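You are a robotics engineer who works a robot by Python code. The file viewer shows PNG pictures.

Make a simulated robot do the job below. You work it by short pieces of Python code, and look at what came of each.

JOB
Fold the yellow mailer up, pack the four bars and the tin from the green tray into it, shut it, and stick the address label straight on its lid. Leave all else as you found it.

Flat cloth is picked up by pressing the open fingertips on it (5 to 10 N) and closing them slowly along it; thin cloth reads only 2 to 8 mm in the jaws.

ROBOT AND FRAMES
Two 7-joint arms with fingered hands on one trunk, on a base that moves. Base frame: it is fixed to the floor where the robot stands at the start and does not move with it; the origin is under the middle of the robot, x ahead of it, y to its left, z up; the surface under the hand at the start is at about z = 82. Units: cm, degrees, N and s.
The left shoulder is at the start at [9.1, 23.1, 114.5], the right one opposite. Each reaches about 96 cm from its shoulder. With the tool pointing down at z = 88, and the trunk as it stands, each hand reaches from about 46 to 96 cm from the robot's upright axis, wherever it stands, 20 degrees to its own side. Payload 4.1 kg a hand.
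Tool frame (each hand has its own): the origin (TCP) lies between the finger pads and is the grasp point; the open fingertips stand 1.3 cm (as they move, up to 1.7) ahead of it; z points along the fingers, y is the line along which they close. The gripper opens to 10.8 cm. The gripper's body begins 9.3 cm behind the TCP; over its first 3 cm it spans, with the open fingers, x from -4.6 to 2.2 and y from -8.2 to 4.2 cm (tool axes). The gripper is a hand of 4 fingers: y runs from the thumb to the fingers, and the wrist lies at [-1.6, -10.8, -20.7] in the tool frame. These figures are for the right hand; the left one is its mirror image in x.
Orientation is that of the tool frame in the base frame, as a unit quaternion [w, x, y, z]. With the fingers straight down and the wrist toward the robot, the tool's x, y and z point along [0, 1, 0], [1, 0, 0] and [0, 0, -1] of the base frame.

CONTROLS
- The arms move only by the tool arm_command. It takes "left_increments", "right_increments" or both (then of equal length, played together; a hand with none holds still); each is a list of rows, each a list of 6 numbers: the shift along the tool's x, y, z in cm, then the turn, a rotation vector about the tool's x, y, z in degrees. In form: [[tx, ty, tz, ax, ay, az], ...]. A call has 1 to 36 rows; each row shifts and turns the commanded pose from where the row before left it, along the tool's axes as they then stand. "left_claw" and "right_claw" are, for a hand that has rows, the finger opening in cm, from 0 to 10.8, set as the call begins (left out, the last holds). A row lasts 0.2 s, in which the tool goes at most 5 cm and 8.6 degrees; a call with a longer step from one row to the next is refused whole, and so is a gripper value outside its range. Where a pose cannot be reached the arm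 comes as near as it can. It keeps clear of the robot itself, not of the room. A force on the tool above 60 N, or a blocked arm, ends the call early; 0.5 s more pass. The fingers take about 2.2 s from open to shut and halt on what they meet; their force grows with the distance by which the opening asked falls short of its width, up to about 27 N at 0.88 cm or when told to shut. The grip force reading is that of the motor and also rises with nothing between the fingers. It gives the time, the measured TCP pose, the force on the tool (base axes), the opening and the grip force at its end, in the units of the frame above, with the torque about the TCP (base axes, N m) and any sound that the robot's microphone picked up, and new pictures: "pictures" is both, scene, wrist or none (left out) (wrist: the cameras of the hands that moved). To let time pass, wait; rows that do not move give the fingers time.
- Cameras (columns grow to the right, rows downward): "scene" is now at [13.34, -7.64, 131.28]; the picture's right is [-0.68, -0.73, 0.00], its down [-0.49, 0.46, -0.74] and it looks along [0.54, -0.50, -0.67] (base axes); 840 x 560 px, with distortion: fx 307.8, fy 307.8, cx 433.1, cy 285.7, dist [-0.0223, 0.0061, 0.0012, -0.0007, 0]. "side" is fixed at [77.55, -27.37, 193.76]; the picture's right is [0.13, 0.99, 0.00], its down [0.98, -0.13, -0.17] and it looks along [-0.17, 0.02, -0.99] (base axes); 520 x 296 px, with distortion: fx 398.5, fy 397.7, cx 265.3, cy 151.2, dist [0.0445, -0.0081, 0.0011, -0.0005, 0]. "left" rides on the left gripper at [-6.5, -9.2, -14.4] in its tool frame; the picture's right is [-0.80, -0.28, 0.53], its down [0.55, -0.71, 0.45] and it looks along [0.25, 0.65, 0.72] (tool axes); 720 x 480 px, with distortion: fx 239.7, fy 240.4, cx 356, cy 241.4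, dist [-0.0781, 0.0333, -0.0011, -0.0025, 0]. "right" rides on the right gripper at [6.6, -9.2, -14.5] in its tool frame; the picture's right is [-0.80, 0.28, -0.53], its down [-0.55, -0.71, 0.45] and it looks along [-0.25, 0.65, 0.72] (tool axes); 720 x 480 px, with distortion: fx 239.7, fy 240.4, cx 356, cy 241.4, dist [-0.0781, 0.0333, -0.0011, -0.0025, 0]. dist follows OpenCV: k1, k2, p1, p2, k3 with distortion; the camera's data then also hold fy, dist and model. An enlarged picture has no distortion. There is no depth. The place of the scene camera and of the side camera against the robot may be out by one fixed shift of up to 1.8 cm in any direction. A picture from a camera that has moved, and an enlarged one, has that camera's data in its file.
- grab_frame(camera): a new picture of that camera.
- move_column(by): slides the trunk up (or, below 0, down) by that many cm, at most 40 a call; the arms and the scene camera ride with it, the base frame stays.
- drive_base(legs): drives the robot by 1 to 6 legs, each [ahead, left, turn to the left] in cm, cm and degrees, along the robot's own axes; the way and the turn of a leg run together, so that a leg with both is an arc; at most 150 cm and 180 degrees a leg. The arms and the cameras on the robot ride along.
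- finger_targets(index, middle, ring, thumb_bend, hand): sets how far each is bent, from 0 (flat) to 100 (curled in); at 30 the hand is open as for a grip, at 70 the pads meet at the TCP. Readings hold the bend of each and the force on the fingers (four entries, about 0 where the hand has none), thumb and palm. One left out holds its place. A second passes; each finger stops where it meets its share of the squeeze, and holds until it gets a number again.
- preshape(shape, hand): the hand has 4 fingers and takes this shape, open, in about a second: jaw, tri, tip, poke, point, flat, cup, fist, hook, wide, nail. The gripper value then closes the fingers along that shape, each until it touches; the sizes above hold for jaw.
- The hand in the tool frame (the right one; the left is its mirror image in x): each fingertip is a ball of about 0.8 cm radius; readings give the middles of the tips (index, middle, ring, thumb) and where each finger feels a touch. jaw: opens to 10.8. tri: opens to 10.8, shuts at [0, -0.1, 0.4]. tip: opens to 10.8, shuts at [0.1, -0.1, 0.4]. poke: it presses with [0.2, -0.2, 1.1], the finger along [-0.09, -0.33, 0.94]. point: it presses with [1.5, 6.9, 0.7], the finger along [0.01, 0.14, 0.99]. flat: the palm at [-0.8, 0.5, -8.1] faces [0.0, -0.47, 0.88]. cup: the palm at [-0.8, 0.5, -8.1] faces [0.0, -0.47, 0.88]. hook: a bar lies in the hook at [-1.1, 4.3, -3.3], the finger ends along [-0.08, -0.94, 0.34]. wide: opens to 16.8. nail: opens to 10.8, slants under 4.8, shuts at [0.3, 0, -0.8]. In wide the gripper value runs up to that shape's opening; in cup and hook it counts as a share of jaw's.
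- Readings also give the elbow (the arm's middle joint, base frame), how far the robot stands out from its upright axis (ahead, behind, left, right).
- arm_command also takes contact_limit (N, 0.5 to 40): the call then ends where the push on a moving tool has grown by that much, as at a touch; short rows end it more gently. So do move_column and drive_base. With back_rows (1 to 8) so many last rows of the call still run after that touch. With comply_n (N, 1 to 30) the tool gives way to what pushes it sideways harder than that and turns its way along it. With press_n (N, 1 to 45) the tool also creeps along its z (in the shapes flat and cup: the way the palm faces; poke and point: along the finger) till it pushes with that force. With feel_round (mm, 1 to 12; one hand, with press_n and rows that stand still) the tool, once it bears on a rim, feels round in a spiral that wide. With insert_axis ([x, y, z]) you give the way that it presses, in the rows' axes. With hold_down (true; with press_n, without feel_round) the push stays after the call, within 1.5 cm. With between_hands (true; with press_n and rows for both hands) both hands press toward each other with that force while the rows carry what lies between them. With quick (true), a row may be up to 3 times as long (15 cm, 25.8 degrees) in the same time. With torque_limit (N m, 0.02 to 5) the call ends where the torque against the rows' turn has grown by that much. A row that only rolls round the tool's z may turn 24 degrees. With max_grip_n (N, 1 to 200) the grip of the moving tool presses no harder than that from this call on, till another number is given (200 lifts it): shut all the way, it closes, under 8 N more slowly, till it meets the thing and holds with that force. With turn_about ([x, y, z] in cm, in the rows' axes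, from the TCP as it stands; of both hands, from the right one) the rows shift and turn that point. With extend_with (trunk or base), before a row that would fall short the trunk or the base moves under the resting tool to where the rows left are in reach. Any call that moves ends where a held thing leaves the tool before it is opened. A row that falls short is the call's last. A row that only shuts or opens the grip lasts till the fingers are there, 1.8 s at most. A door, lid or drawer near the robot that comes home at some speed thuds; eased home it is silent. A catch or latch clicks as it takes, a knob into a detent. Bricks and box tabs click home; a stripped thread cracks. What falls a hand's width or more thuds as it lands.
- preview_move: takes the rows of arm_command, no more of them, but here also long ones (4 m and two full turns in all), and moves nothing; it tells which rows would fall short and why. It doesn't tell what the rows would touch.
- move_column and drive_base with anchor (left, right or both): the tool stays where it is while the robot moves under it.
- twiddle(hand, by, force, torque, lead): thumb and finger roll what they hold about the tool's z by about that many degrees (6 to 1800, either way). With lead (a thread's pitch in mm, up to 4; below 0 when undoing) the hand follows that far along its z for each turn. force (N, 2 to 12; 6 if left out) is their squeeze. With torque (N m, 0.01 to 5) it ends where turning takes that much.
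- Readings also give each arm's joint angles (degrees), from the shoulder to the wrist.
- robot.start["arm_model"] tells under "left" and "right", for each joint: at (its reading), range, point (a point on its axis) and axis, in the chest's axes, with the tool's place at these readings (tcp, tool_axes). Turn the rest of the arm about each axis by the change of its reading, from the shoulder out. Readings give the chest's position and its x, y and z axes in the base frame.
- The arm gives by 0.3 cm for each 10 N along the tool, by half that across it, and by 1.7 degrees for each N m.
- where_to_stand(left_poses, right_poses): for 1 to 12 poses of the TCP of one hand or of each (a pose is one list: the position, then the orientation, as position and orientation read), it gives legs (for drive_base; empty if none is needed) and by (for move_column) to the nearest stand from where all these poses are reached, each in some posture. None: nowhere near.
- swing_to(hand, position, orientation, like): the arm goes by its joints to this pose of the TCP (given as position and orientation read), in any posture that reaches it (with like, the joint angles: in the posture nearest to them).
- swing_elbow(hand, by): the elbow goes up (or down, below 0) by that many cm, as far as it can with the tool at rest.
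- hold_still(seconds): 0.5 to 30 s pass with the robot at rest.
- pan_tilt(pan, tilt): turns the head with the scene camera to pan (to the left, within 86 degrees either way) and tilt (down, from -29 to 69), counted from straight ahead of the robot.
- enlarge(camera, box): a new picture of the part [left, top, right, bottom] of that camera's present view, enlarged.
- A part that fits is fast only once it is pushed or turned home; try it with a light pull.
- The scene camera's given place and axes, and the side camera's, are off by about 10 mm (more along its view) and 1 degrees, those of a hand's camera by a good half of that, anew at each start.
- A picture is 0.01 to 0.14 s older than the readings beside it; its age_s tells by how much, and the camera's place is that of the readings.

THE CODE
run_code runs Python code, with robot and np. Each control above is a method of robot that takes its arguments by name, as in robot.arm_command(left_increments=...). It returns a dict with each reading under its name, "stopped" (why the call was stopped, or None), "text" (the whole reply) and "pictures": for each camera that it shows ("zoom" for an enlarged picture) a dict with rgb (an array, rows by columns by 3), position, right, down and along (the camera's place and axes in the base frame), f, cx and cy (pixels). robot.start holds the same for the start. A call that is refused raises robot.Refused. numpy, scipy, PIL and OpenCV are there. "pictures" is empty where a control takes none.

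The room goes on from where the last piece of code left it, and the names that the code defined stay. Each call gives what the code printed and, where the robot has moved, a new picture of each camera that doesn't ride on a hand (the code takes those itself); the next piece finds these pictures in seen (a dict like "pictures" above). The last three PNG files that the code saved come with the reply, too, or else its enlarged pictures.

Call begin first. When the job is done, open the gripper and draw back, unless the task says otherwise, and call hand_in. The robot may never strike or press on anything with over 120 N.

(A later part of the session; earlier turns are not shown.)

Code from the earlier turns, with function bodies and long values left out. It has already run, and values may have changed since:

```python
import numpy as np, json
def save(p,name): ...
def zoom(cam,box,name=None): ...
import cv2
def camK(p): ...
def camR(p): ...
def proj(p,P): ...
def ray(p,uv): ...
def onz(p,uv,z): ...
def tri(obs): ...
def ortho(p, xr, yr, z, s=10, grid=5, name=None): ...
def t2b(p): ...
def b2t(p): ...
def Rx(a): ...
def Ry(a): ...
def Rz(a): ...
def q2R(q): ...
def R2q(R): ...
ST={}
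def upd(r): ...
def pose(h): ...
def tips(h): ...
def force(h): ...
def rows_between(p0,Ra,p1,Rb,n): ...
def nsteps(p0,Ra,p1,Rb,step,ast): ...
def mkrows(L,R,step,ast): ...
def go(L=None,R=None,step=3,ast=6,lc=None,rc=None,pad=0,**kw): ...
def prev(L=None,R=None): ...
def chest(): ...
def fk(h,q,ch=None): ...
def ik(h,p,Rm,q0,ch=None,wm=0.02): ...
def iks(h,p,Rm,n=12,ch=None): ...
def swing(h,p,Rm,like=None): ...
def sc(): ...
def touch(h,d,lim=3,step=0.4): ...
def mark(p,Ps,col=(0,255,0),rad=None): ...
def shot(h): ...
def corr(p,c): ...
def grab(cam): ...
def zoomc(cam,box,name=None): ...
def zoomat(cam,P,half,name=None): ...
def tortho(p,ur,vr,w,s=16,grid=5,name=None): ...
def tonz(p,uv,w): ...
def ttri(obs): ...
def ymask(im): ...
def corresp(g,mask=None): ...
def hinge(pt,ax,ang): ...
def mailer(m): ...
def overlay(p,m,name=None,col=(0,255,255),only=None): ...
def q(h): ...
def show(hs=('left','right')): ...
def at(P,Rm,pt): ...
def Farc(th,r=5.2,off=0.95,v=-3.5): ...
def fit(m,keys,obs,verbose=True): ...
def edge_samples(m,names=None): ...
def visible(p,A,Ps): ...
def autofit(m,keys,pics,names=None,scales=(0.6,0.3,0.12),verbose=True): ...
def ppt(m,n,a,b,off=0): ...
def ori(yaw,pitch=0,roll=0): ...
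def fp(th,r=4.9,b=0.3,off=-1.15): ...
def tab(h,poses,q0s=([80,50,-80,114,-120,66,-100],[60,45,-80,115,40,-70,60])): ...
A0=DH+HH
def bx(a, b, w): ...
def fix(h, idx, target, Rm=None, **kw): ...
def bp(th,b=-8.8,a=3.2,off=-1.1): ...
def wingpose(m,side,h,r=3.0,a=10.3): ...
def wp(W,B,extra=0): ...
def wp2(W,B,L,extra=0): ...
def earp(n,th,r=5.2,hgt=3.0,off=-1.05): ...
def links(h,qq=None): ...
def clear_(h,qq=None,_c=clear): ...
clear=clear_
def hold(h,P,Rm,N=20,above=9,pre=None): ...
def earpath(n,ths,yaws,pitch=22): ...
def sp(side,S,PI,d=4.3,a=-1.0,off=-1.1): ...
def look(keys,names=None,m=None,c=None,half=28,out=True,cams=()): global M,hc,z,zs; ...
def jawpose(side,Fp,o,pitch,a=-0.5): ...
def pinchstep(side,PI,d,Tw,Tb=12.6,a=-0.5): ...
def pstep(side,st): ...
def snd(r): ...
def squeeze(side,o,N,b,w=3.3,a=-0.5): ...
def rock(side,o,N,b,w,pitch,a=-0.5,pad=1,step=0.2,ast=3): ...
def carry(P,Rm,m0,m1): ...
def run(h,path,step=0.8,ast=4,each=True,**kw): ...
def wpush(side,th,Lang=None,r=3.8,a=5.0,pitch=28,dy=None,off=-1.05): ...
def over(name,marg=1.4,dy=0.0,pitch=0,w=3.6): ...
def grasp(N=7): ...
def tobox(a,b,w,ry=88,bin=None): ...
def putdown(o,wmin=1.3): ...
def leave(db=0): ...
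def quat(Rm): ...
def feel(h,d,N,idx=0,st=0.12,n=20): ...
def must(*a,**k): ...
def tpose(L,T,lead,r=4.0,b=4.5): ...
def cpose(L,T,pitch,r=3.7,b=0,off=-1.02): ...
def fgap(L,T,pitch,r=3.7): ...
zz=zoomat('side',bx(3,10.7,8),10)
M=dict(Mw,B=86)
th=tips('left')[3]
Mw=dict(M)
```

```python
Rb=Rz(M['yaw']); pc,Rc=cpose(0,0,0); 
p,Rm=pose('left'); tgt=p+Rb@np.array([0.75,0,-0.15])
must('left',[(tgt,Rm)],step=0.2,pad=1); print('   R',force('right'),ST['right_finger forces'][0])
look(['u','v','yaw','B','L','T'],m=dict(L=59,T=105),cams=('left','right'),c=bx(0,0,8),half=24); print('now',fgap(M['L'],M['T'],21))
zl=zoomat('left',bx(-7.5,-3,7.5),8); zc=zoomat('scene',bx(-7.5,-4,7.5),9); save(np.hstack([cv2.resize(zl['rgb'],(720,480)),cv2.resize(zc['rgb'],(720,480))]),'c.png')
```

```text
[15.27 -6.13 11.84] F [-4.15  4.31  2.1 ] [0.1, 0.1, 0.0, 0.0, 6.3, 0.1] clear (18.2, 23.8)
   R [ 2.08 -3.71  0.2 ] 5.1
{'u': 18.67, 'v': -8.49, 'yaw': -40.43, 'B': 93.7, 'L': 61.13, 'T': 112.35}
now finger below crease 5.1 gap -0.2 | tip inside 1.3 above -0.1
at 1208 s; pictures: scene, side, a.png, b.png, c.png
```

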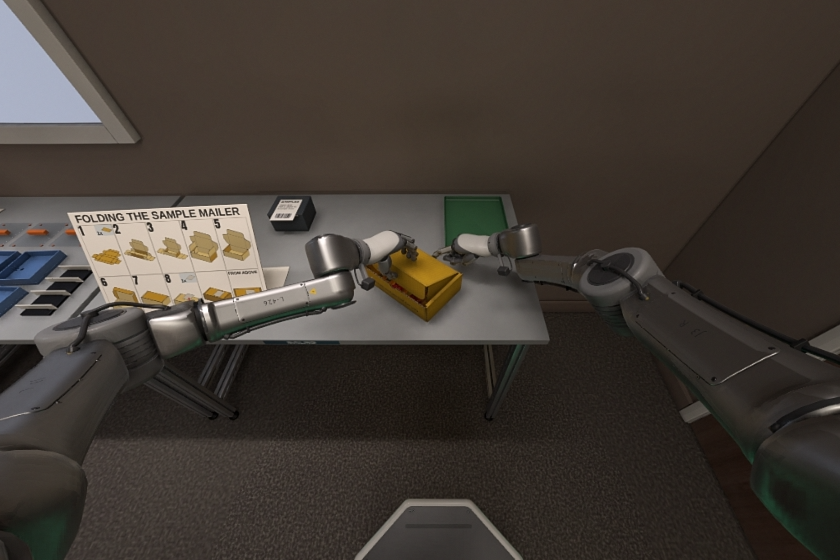

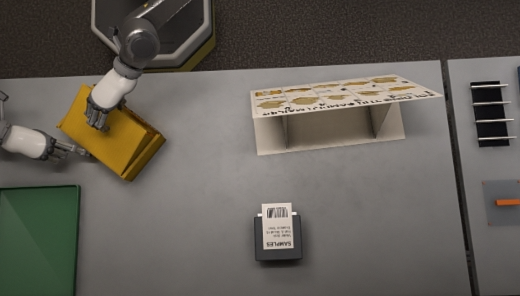

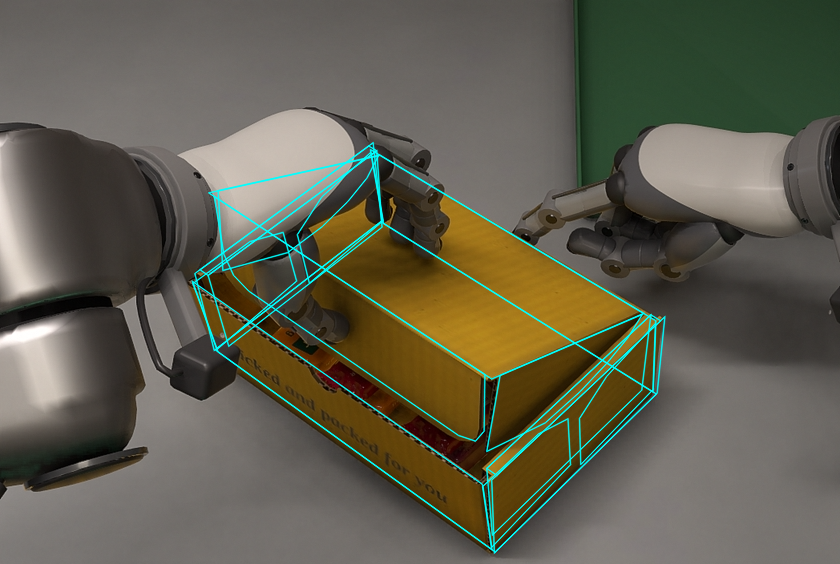

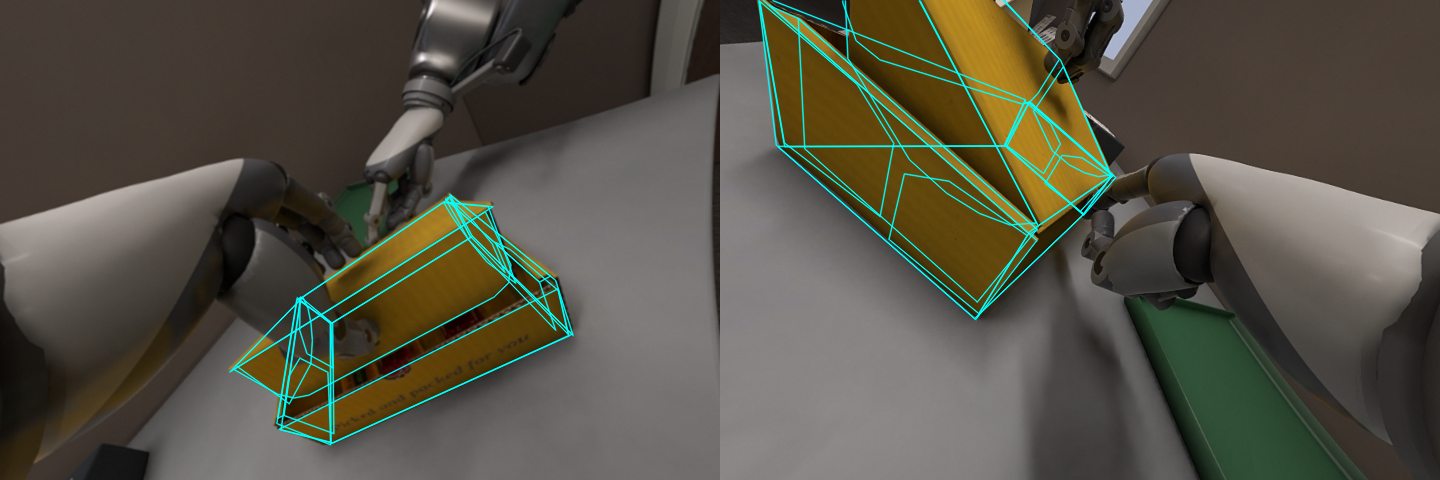

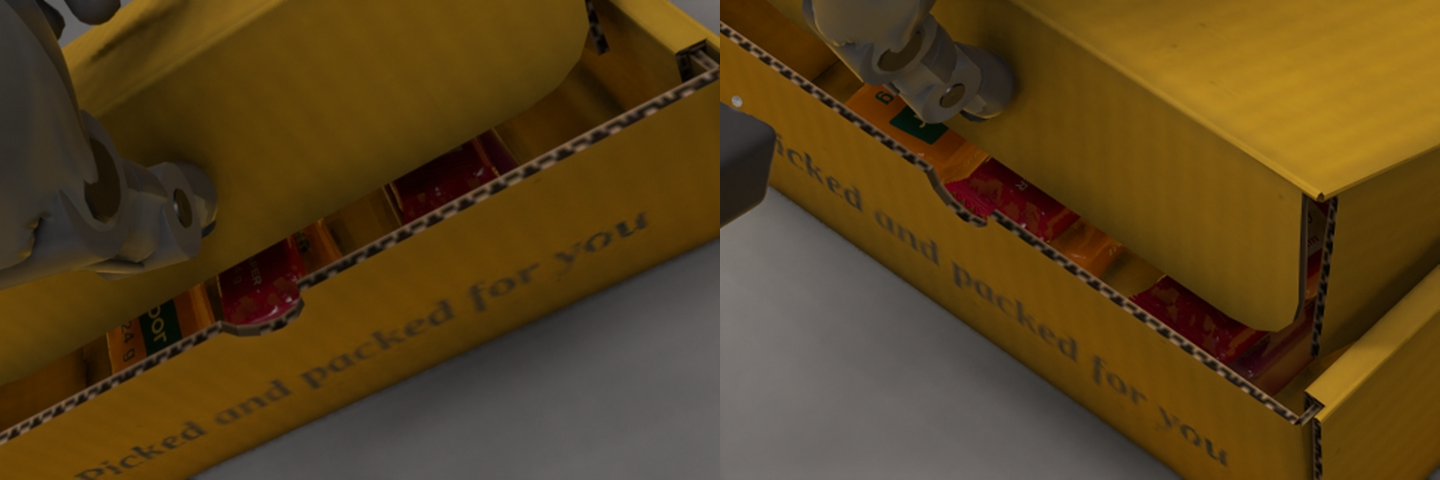

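```python
Rb=Rz(M['yaw']); p,Rm=pose('left')
must('left',[(p+Rb@np.array([-0.25,0,-0.9]),Rm),at(tips('left')[3]+Rb@np.array([-0.65,0,-1.7]),ori(M['yaw'],26),ST['left_fingertips'][3])],step=0.25,ast=2); print('   R',force('right'),ST['right_finger forces'][0])
print(tips('left'),ST['left_bend'])
look(['B','L','T'],m=dict(L=68,T=102),cams=('left','right'),c=bx(0,0,8),half=24); print('now',fgap(M['L'],M['T'],26))
```

```text
[15.24 -6.05 10.98] F [-4.9   4.84  2.3 ] [0.0, 0.0, 0.0, 0.0, 6.4, 0.1] clear (17.3, 23.6)
  [14.73 -5.6  10.29] F [-3.08  1.7   1.3 ] [0.0, 0.1, 0.1, 0.0, 3.7, 0.0] clear (15.1, 22.9)
   R [ 2.84 -3.23 -0.3 ] 4.6
[[16.43 -8.22 11.24]
 [17.54 -6.99 11.34]
 [18.83 -5.49 11.84]
 [12.78 -3.6   8.68]] [52.0, 52.0, 52.0, 52.0]
{'B': 94.31, 'L': 70.01, 'T': 108.8}
now finger below crease 5.2 gap -0.6 | tip inside 0.9 above -2.3
at 1210 s; pictures: scene, side, a.png, b.png
```

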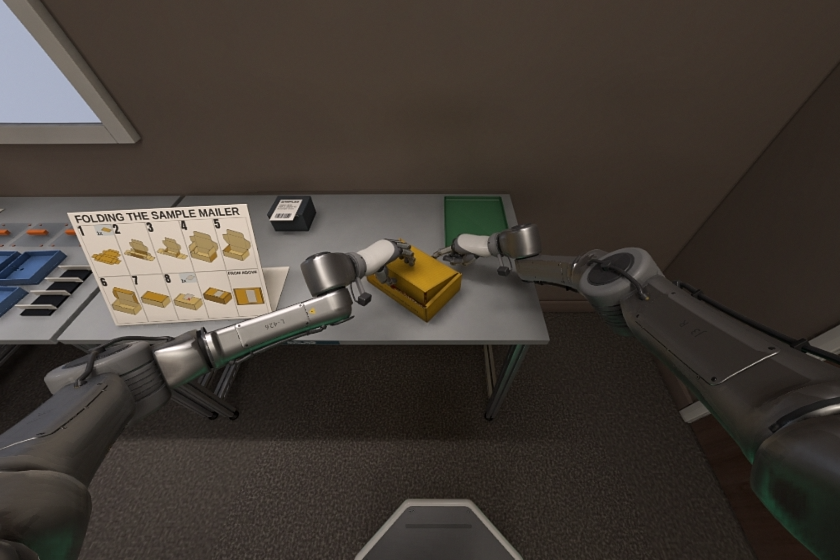

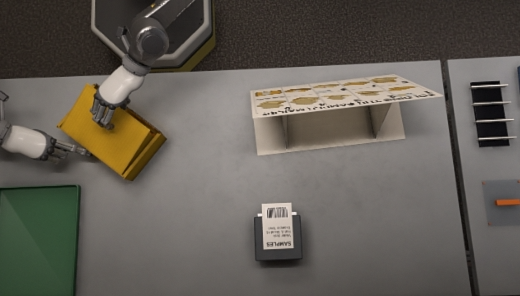

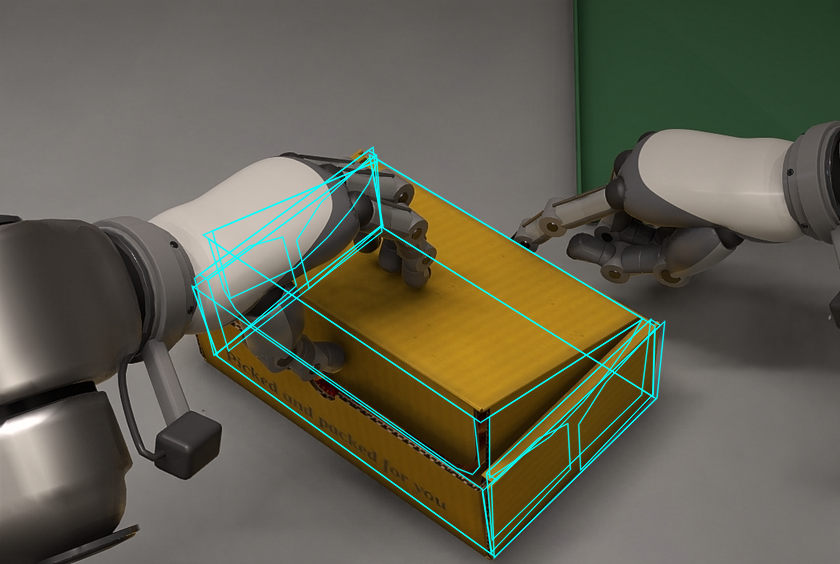

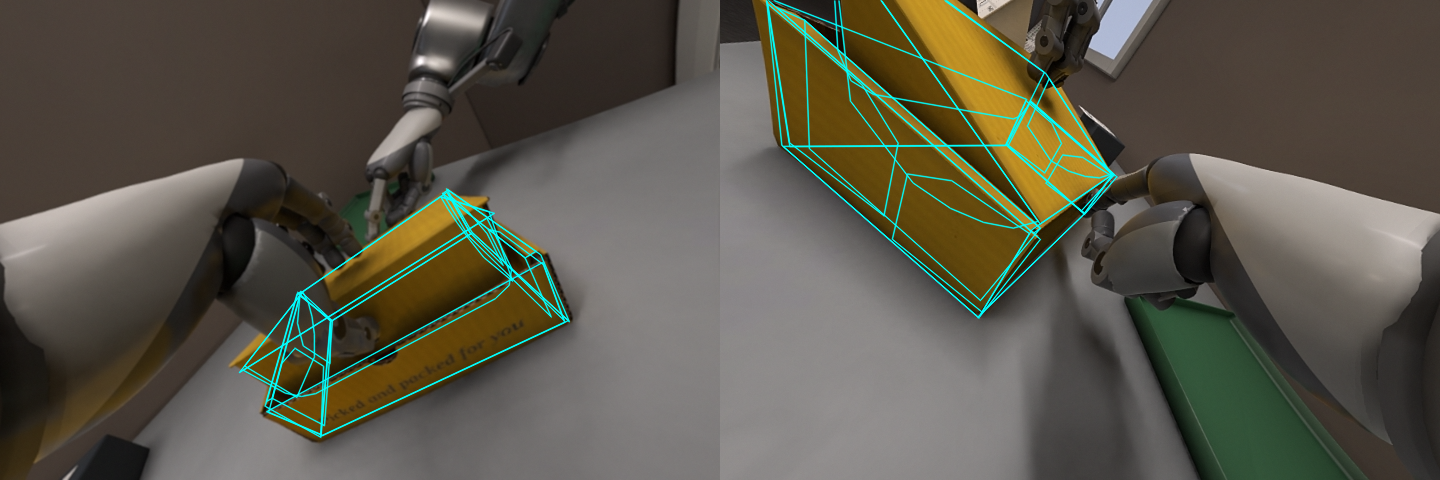

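```python
FI=np.array(ST['left_fingertips'][1]); Pf=tips('left')[1]
must('left',[at(Pf+Rb@np.array([-0.3,0,-0.15]),ori(M['yaw'],16),FI)],step=0.3,ast=2)
r=upd(robot.finger_targets(thumb_bend=30,hand='left')); show('left'); print(tips('left'))
look(['u','v','yaw','B','L','T'],m=dict(L=70,T=98,B=90,u=18.4,v=-8.2),cams=('left','right'),c=bx(0,0,8),half=24); print('now',fgap(M['L'],M['T'],26))
```

```text
[14.42 -5.43 10.72] F [-0.21  1.08  0.  ] [0.0, 0.0, 0.0, 0.0, 1.5, 0.0] clear (18.6, 24.4)
L p [14.45 -5.48 10.72] z [ 0.21 -0.19 -0.96] y [ 0.73 -0.62  0.28] F [-0.11  0.09  0.3 ] open 7.7 ff [0.0, 0.2, 0.0, 0.1, 0.1, 0.1] q [47, 46, -71, 96, 25, -27, 45]
  >> left_mean force: [-0.23, 0.12, 0.17]
  >> right_mean force: [0.36, -0.21, 0.12]
[[16.25 -8.17 11.16]
 [17.37 -6.95 11.23]
 [18.72 -5.49 11.72]
 [10.73 -1.38  8.84]]
{'u': 18.39, 'v': -8.32, 'yaw': -38.45, 'B': 98.2, 'L': 57.71, 'T': 103.96}
now finger below crease 4.2 gap 0.0 | tip inside -0.1 above -0.2
at 1214 s; pictures: scene, side, a.png, b.png
```

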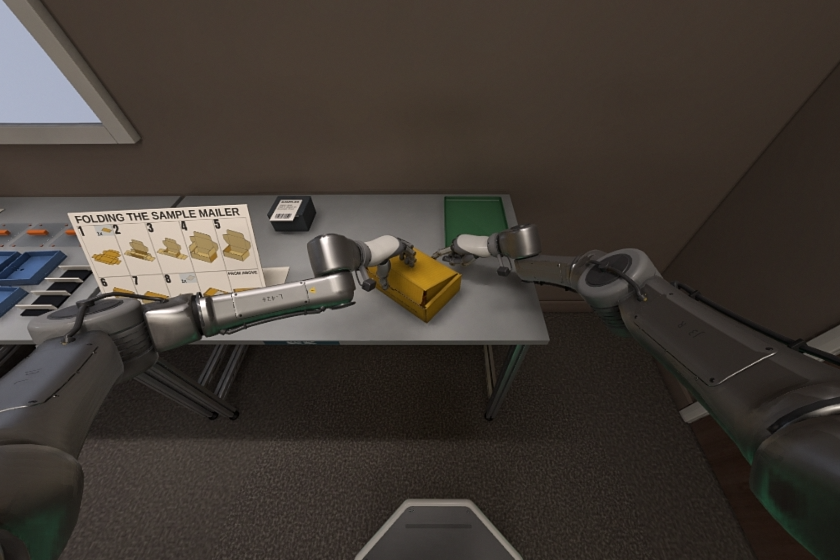

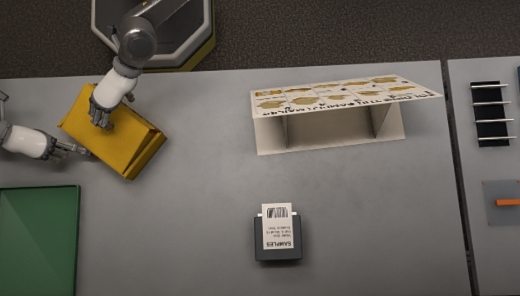

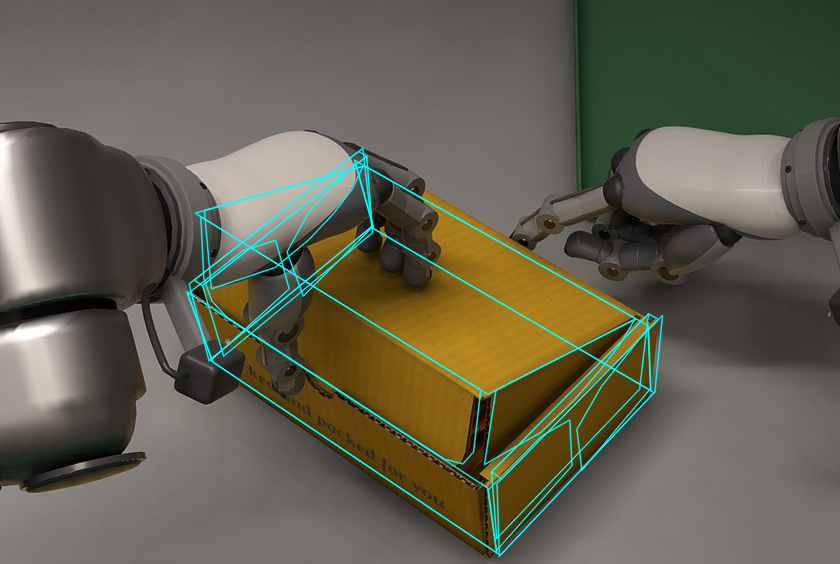

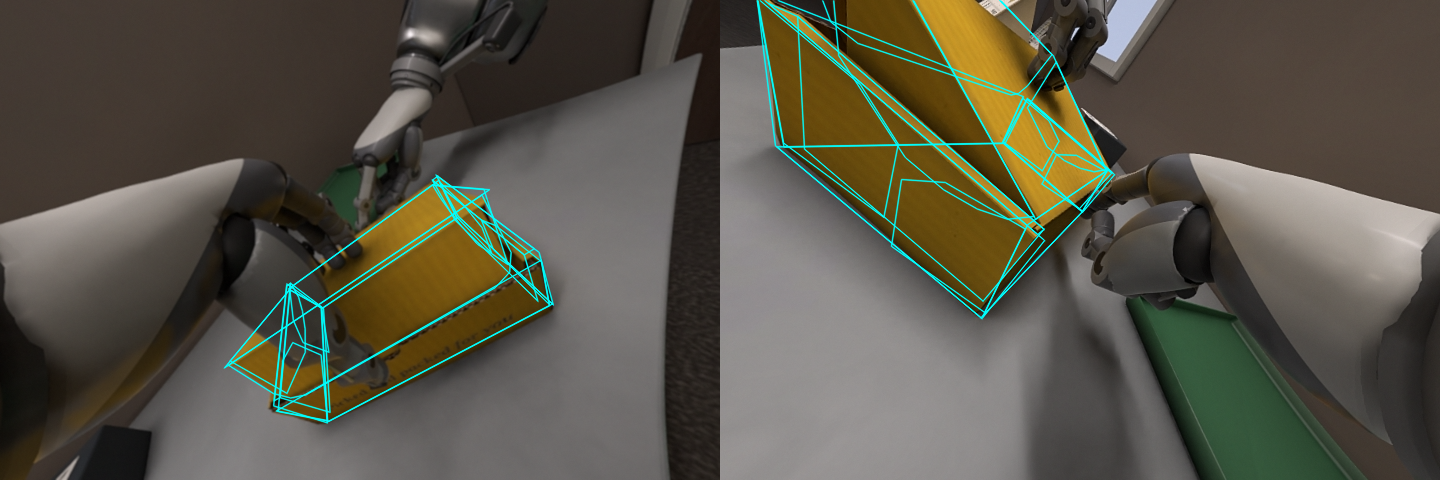

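```python
M.update(u=18.3,v=-8.1,yaw=-40.3,B=88,L=68,T=98,F=85)
Rb=Rz(M['yaw']); Pf=tips('left')[1]; Rm=ori(M['yaw'],14)
for da,w in ((-0.35,10.5),(-0.6,9.8),(-0.75,9.2),(-0.85,8.8),(-0.9,8.5),(-0.9,8.25)):
    P=Pf+Rb@np.array([da,0,0]); P[2]=w
    r=go(L=at(P,Rm,FI),step=0.25,ast=2,pad=1); print(w,tips('left')[1],force('left'),ST['left_finger forces'],snd(r))
    if force('left')[2]>10: break
look([],m=dict(L=90,T=90),cams=('left','right'),c=bx(0,0,8),half=22)
```

```text
10.5 [17.32 -6.84 10.66] [1.07 0.31 1.6 ] [0.0, 1.5, 0.1, 0.1, 0.1, 0.0] []
9.8 [17.31 -6.68  9.98] [ 0.34 -1.37  2.9 ] [0.1, 2.6, 0.0, 0.0, 0.0, 0.0] []
9.2 [17.08 -6.42  9.23] [ 0.83 -0.22  2.4 ] [0.1, 2.4, 0.0, 0.0, 0.0, 0.0] []
8.8 [16.93 -6.17  8.87] [ 0.15 -0.49  0.3 ] [0.0, 1.7, 0.0, 0.0, 0.1, 0.0] []
8.5 [16.94 -6.41  8.54] [0.78 1.28 1.8 ] [0.0, 1.9, 0.0, 0.0, 0.0, 0.0] []
8.25 [16.86 -6.35  8.32] [-0.43 -0.75  2.2 ] [0.0, 1.8, 0.1, 0.0, 0.1, 0.0] []
at 1220 s; pictures: scene, side, a.png, b.png
```

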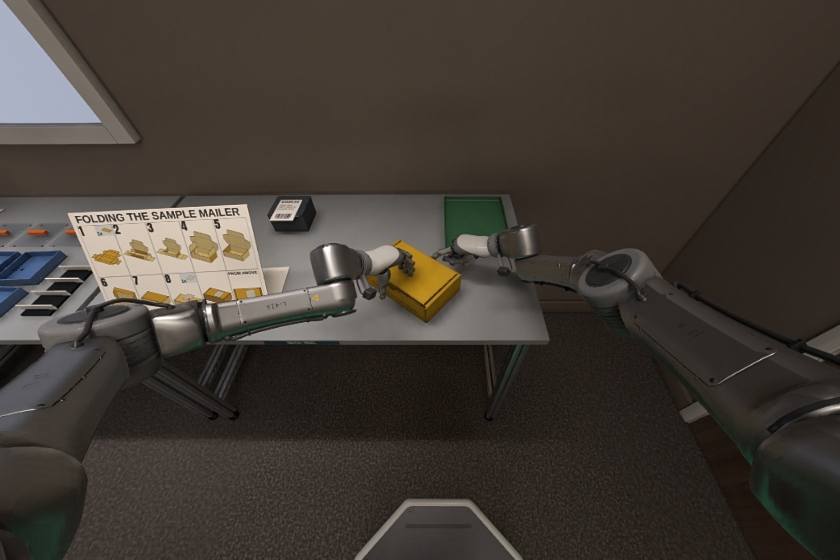

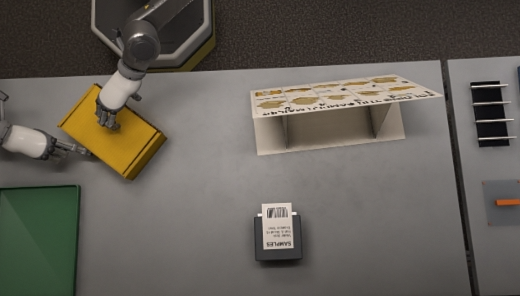

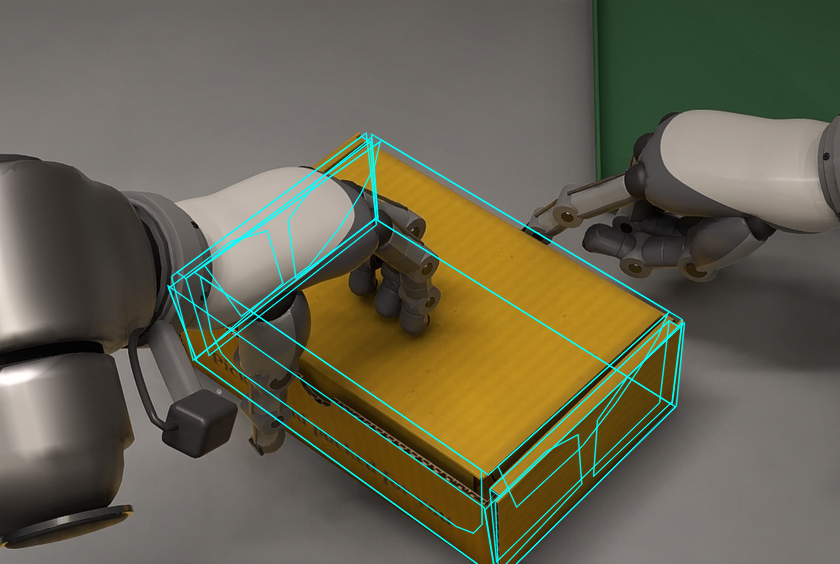

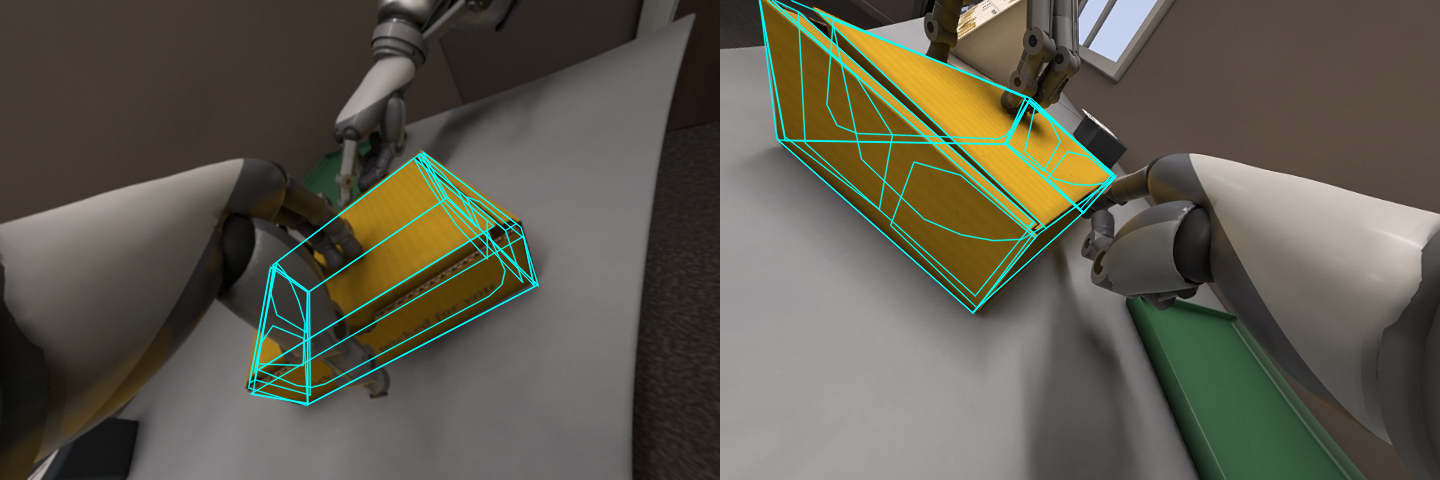

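```python
p,Rr=pose('right'); go(R=(p+Rb@np.array([1.5,-1.5,0.5]),Rr),step=0.6)
for w in (8.05,7.85,7.7,7.55,7.4):
    P=Pf+Rb@np.array([-0.85,0,0]); P[2]=w
    r=go(L=at(P,Rm,FI),step=0.1,ast=2,pad=1); print(w,tips('left')[1],force('left'),ST['left_finger forces'],snd(r))
    if sum(ST['left_finger forces'][:3])>7: break
zl=zoomat('left',bx(-7.5,-3,7.5),11); zc=zoomat('scene',bx(0,0,6),16); zr=zoomat('right',bx(0,-9,7),10)
save(zl,'a.png'); save(zc,'b.png'); save(zr,'c.png')
```

```text
8.05 [16.77 -6.23  8.13] [-1.26 -0.43  0.2 ] [0.1, 0.2, 0.0, 0.0, 0.1, 0.1] []
7.85 [16.61 -6.29  7.97] [-0.28  0.78  2.  ] [0.0, 1.9, 0.0, 0.0, 0.0, 0.1] []
7.7 [16.99 -6.33  7.58] [-1.36 -0.44  2.7 ] [0.1, 2.7, 0.0, 0.0, 0.1, 0.2] []
7.55 [16.99 -6.27  7.58] [ 0.77 -0.63  3.5 ] [0.0, 2.6, 0.0, 0.0, 0.1, 0.0] []
7.4 [16.92 -6.25  7.7 ] [1.56 0.46 5.2 ] [0.8, 4.8, 0.0, 0.0, 0.0, 0.0] []
at 1226 s; pictures: scene, side, a.png, b.png, c.png
```

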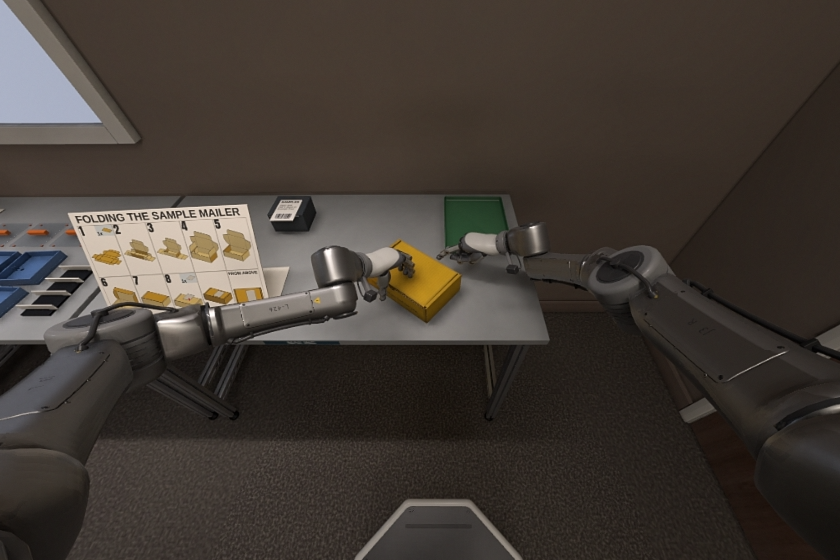

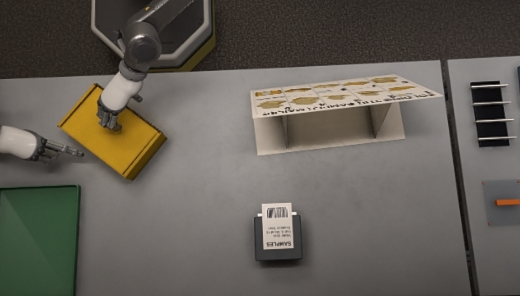

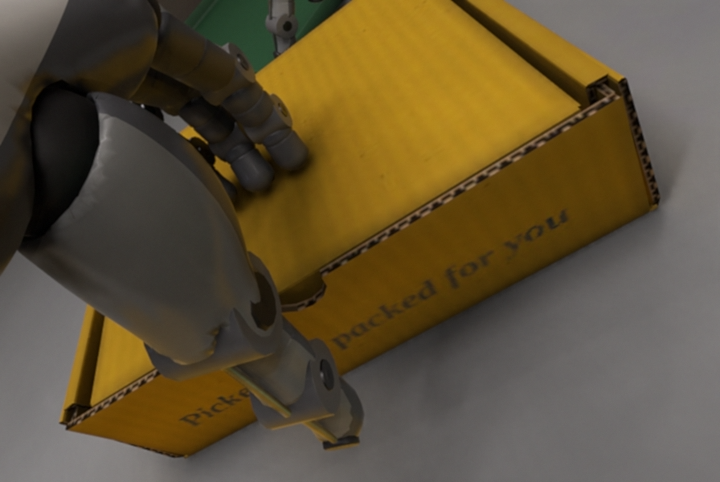

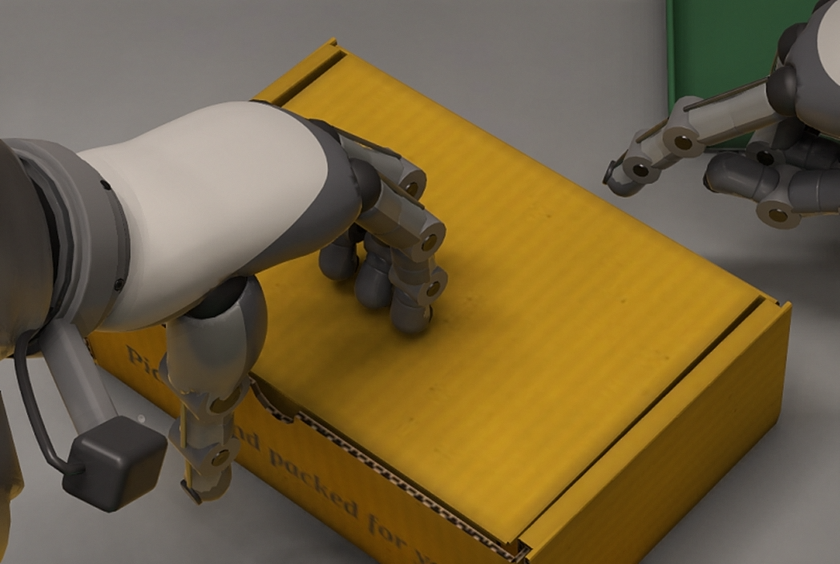

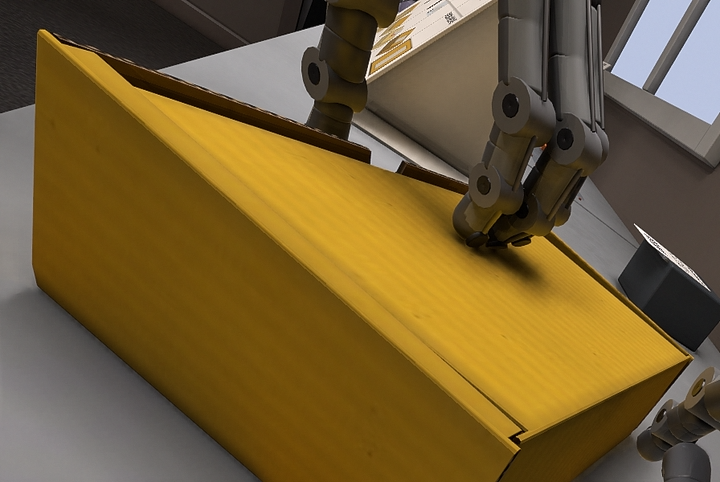

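```python
r=upd(robot.hold_still(seconds=8)); print(ST['left_finger forces'],snd(r))
for w in (7.7,7.9,8.1,8.4,8.8):
    P=Pf+Rb@np.array([-0.85,0,0]); P[2]=w
    r=go(L=at(P,Rm,FI),step=0.1,ast=2,pad=2); print(w,tips('left')[1],ST['left_finger forces'],snd(r))
p,_=pose('left'); must('left',[(p+[0,0,5],Rm),(p+Rb@np.array([-5,3,9]),Rm)],step=1.5)
zl=zoomat('left',bx(-7.5,-3,7.5),13); zc=zoomat('scene',bx(0,0,6),17); zr=zoomat('right',bx(0,-9,7),10)
save(zl,'a.png'); save(zc,'b.png'); save(zr,'c.png')
```

```text
[0.3, 4.4, 0.0, 0.0, 0.1, 0.1] []
7.7 [16.96 -6.2   7.66] [0.0, 3.0, 0.0, 0.1, 0.0, 0.0] []
7.9 [16.9  -6.41  7.67] [0.1, 0.0, 0.1, 0.1, 0.2, 0.0] []
8.1 [16.86 -6.32  8.11] [0.0, 0.0, 0.1, 0.1, 0.1, 0.0] []
8.4 [16.92 -6.17  8.34] [0.0, 0.1, 0.0, 0.0, 0.0, 0.0] []
8.8 [16.89 -6.43  8.8 ] [0.1, 0.1, 0.0, 0.1, 0.1, 0.1] []
  [13.63 -4.99 13.52] F [-0.14  0.39 -0.5 ] [0.1, 0.1, 0.0, 0.0, 0.0, 0.0] clear (22.0, 25.5)
  [12.15  0.46 17.36] F [-1.9  -0.09 -0.1 ] [0.0, 0.1, 0.1, 0.1, 0.1, 0.0] clear (26.1, 22.9)
at 1243 s; pictures: scene, side, a.png, b.png, c.png
```

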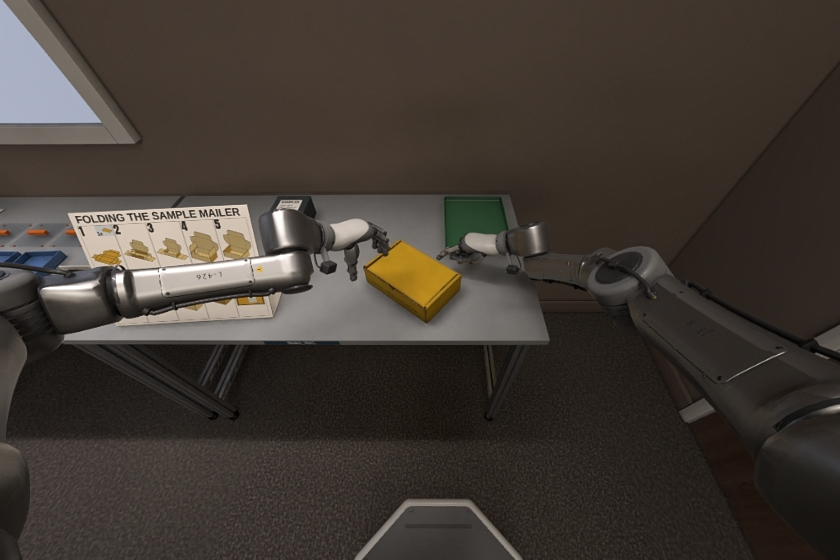

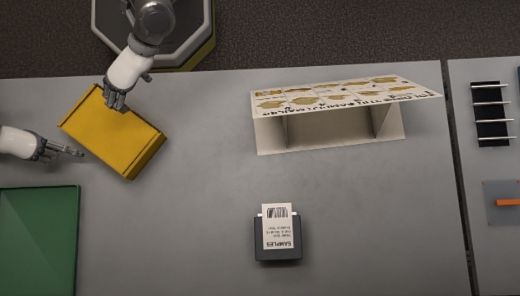

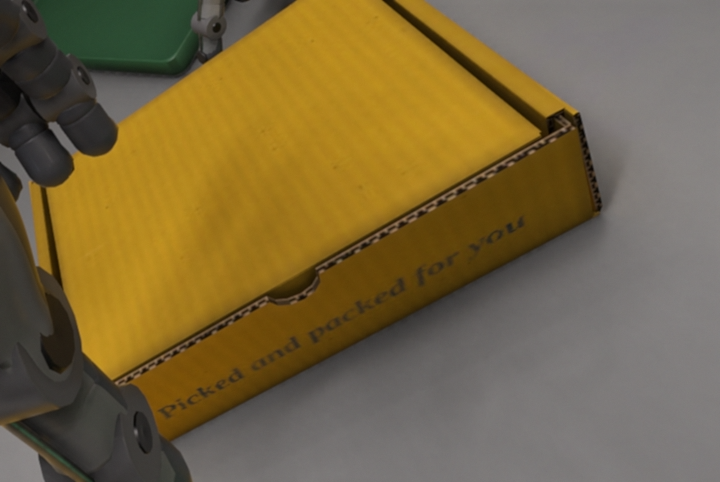

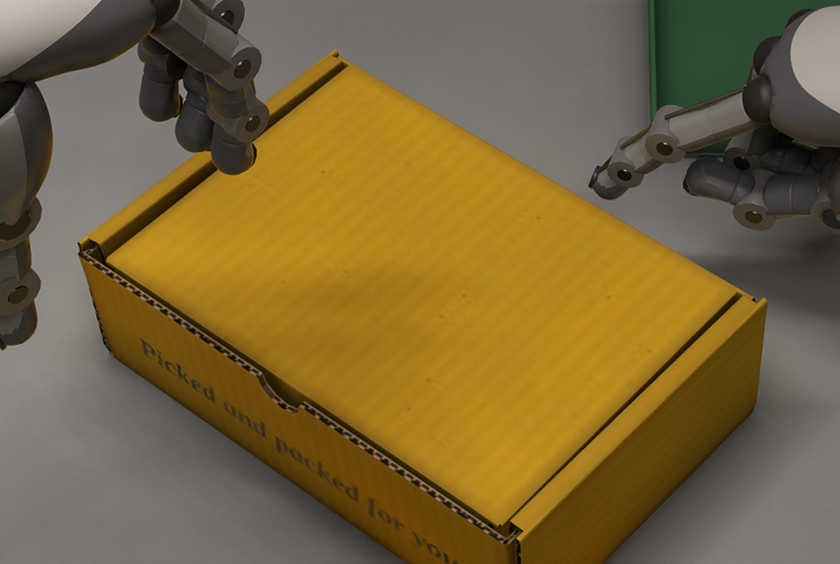

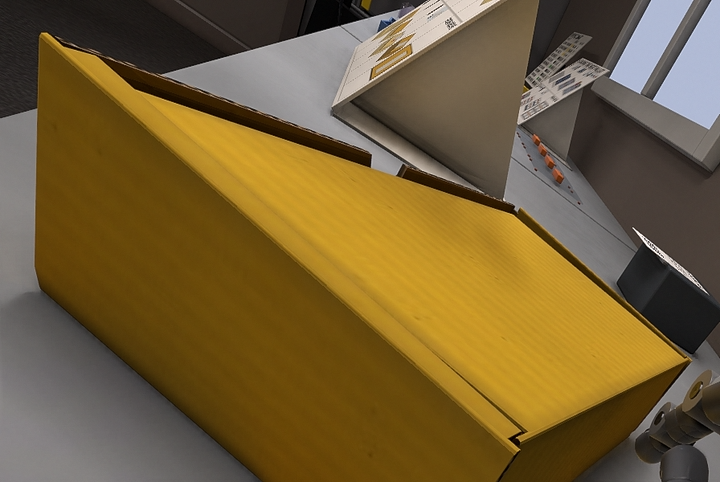

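```python
p,Rr=pose('right'); must('right',[(p+Rb@np.array([1,-6,8]),Rr),(np.array([8,-36,20.]),ori(70,15))],step=2.5)
look(['u','v','yaw','B','L','F'],m=dict(u=18.3,v=-8.1,yaw=-40.3,B=89,L=93,T=90,F=87,Wl=90,Wr=90),names=['F','L','Sr','Pr','Pl'],half=20,out=False)
z1=robot.enlarge(camera='scene',box=[150,280,285,325]); save(z1['pictures']['zoom']['rgb'],'a.png')
zc=zoomat('scene',[46,35.6,5],10); save(zc,'b.png')
zs2=zoomat('side',[46,35.6,7],11); save(zs2,'c.png')
```

```text
[ 19.93 -27.22  11.74] F [-0.88 -0.29  0.2 ] [0.0, 0.0, 0.1, 0.1, 0.1, 0.1] clear (17.5, 65.2)
  [  8.02 -36.28  19.77] F [-0.23  0.28 -0.4 ] [0.0, 0.0, 0.1, 0.1, 0.0, 0.0] clear (28.9, 75.2)
{'u': 18.38, 'v': -8.07, 'yaw': -39.61, 'B': 88.99, 'L': 92.99, 'F': 89.09}
at 1246 s; pictures: scene, side, a.png, b.png, c.png
```

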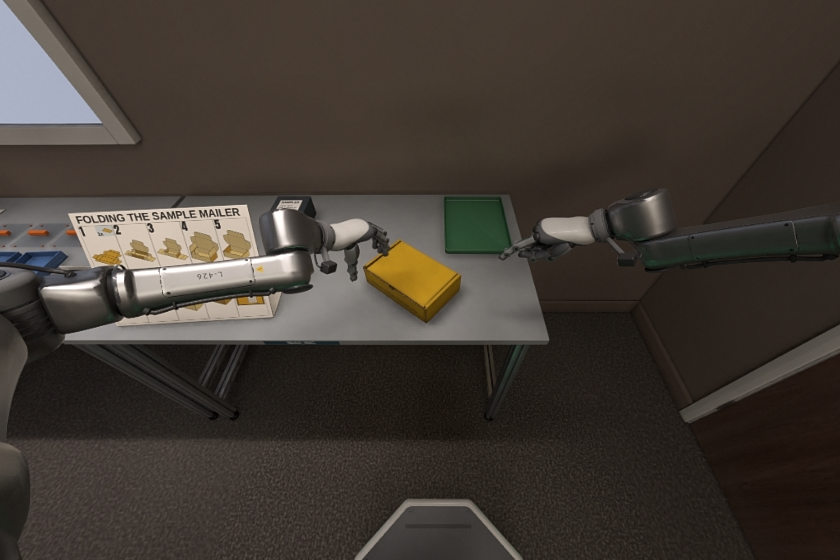

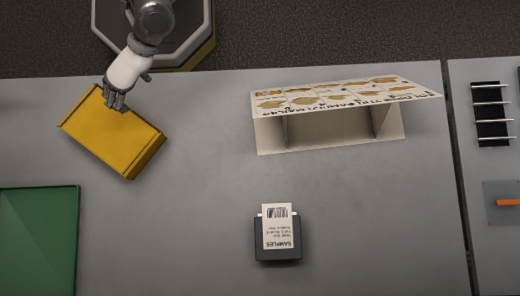

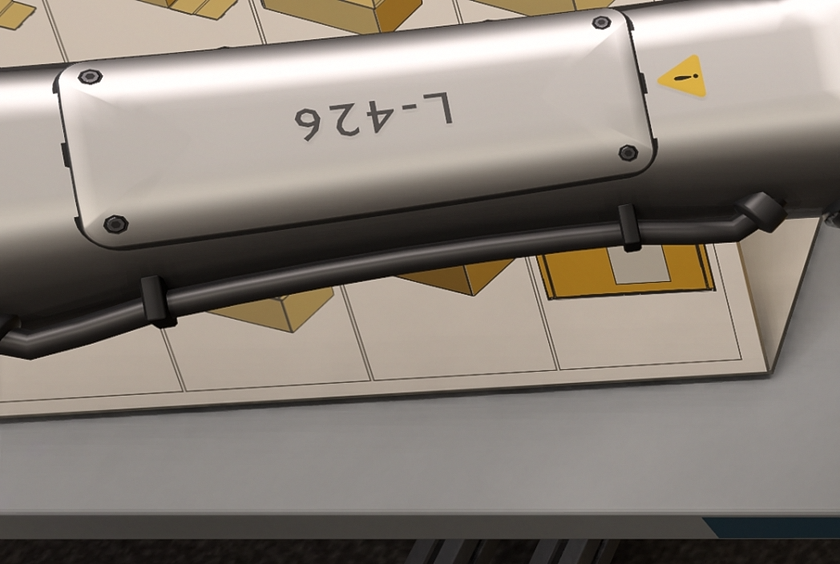

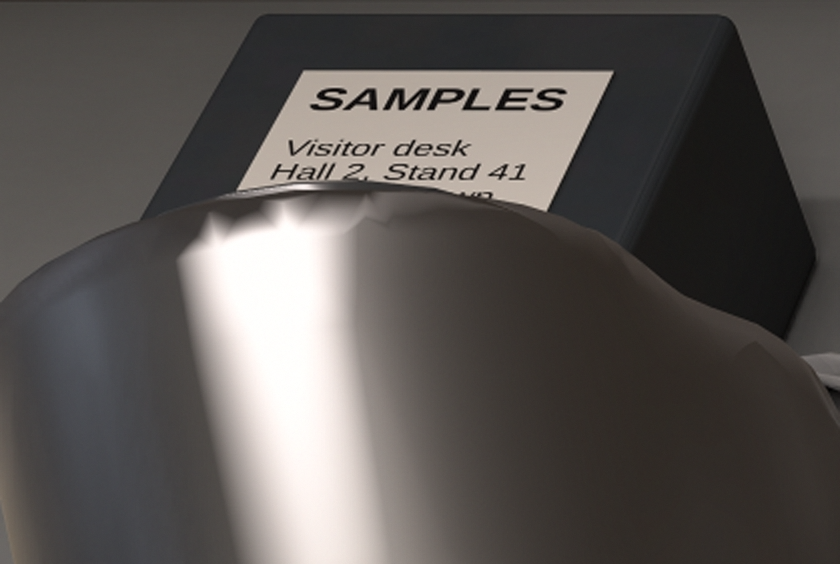

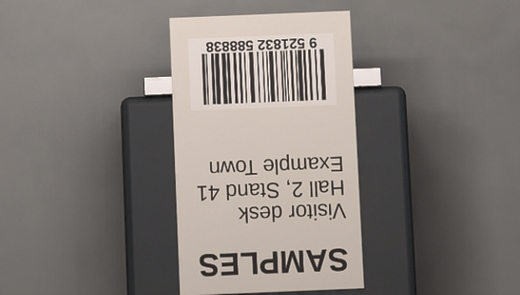

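```python
upd(robot.preshape(shape='point',hand='left'))
must('left',[(np.array([4,12,26.]),ori(-30,35)),(np.array([-7,24,33.]),ori(-15,50))],step=3); show('left')
upd(robot.preshape(shape='tip',hand='right'))
r=upd(robot.drive_base(legs=[[8,22,0]])); print(r['stopped'],chest()[0],clear('left'),b2t(ST['left_elbow'])); show()
zc=zoomat('scene',[46,35.6,5],10); save(zc,'b.png')
zc2=zoomat('scene',[11,46,6],17); save(zc2,'a.png')
```

```text
[ 3.76 12.05 25.99] F [-0.92  0.11 -0.8 ] [0.0, 0.1, 0.1, 0.0, 0.0, 0.0] clear (30.1, 27.9)
  [-7.03 24.07 33.08] F [-0.7  -0.07  0.3 ] [0.0, 0.1, 0.0, 0.0, 0.0, 0.1] clear (38.4, 40.2)
L p [-7.03 24.07 33.08] z [ 0.74 -0.2  -0.64] y [ 0.62 -0.17  0.77] F [-0.7  -0.07  0.3 ] open 0.02 ff [0.0, 0.1, 0.0, 0.0, 0.0, 0.1] q [-29, 56, 6, 133, -8, -10, 62]
None [-47.25   6.38  51.53] (33.5, 32.2) [-53.41  61.81  33.13]
L p [ 0.96 46.1  32.98] z [ 0.74 -0.2  -0.64] y [ 0.62 -0.17  0.77] F [ 0.25 -0.48  0.4 ] open 0.02 ff [0.0, 0.0, 0.1, 0.1, 0.1, 0.0] q [-30, 56, 6, 133, -8, -10, 62]
R p [ 15.87 -14.19  19.94] z [ 0.08  0.24 -0.97] y [0.33 0.91 0.26] F [-0.2  -0.02  0.3 ] open 10.13 ff [0.0, 0.0, 0.0, 0.1, 0.1, 0.1] q [79, 67, -115, 95, 9, 23, 66]
at 1257 s; pictures: scene, side, b.png, a.png
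```

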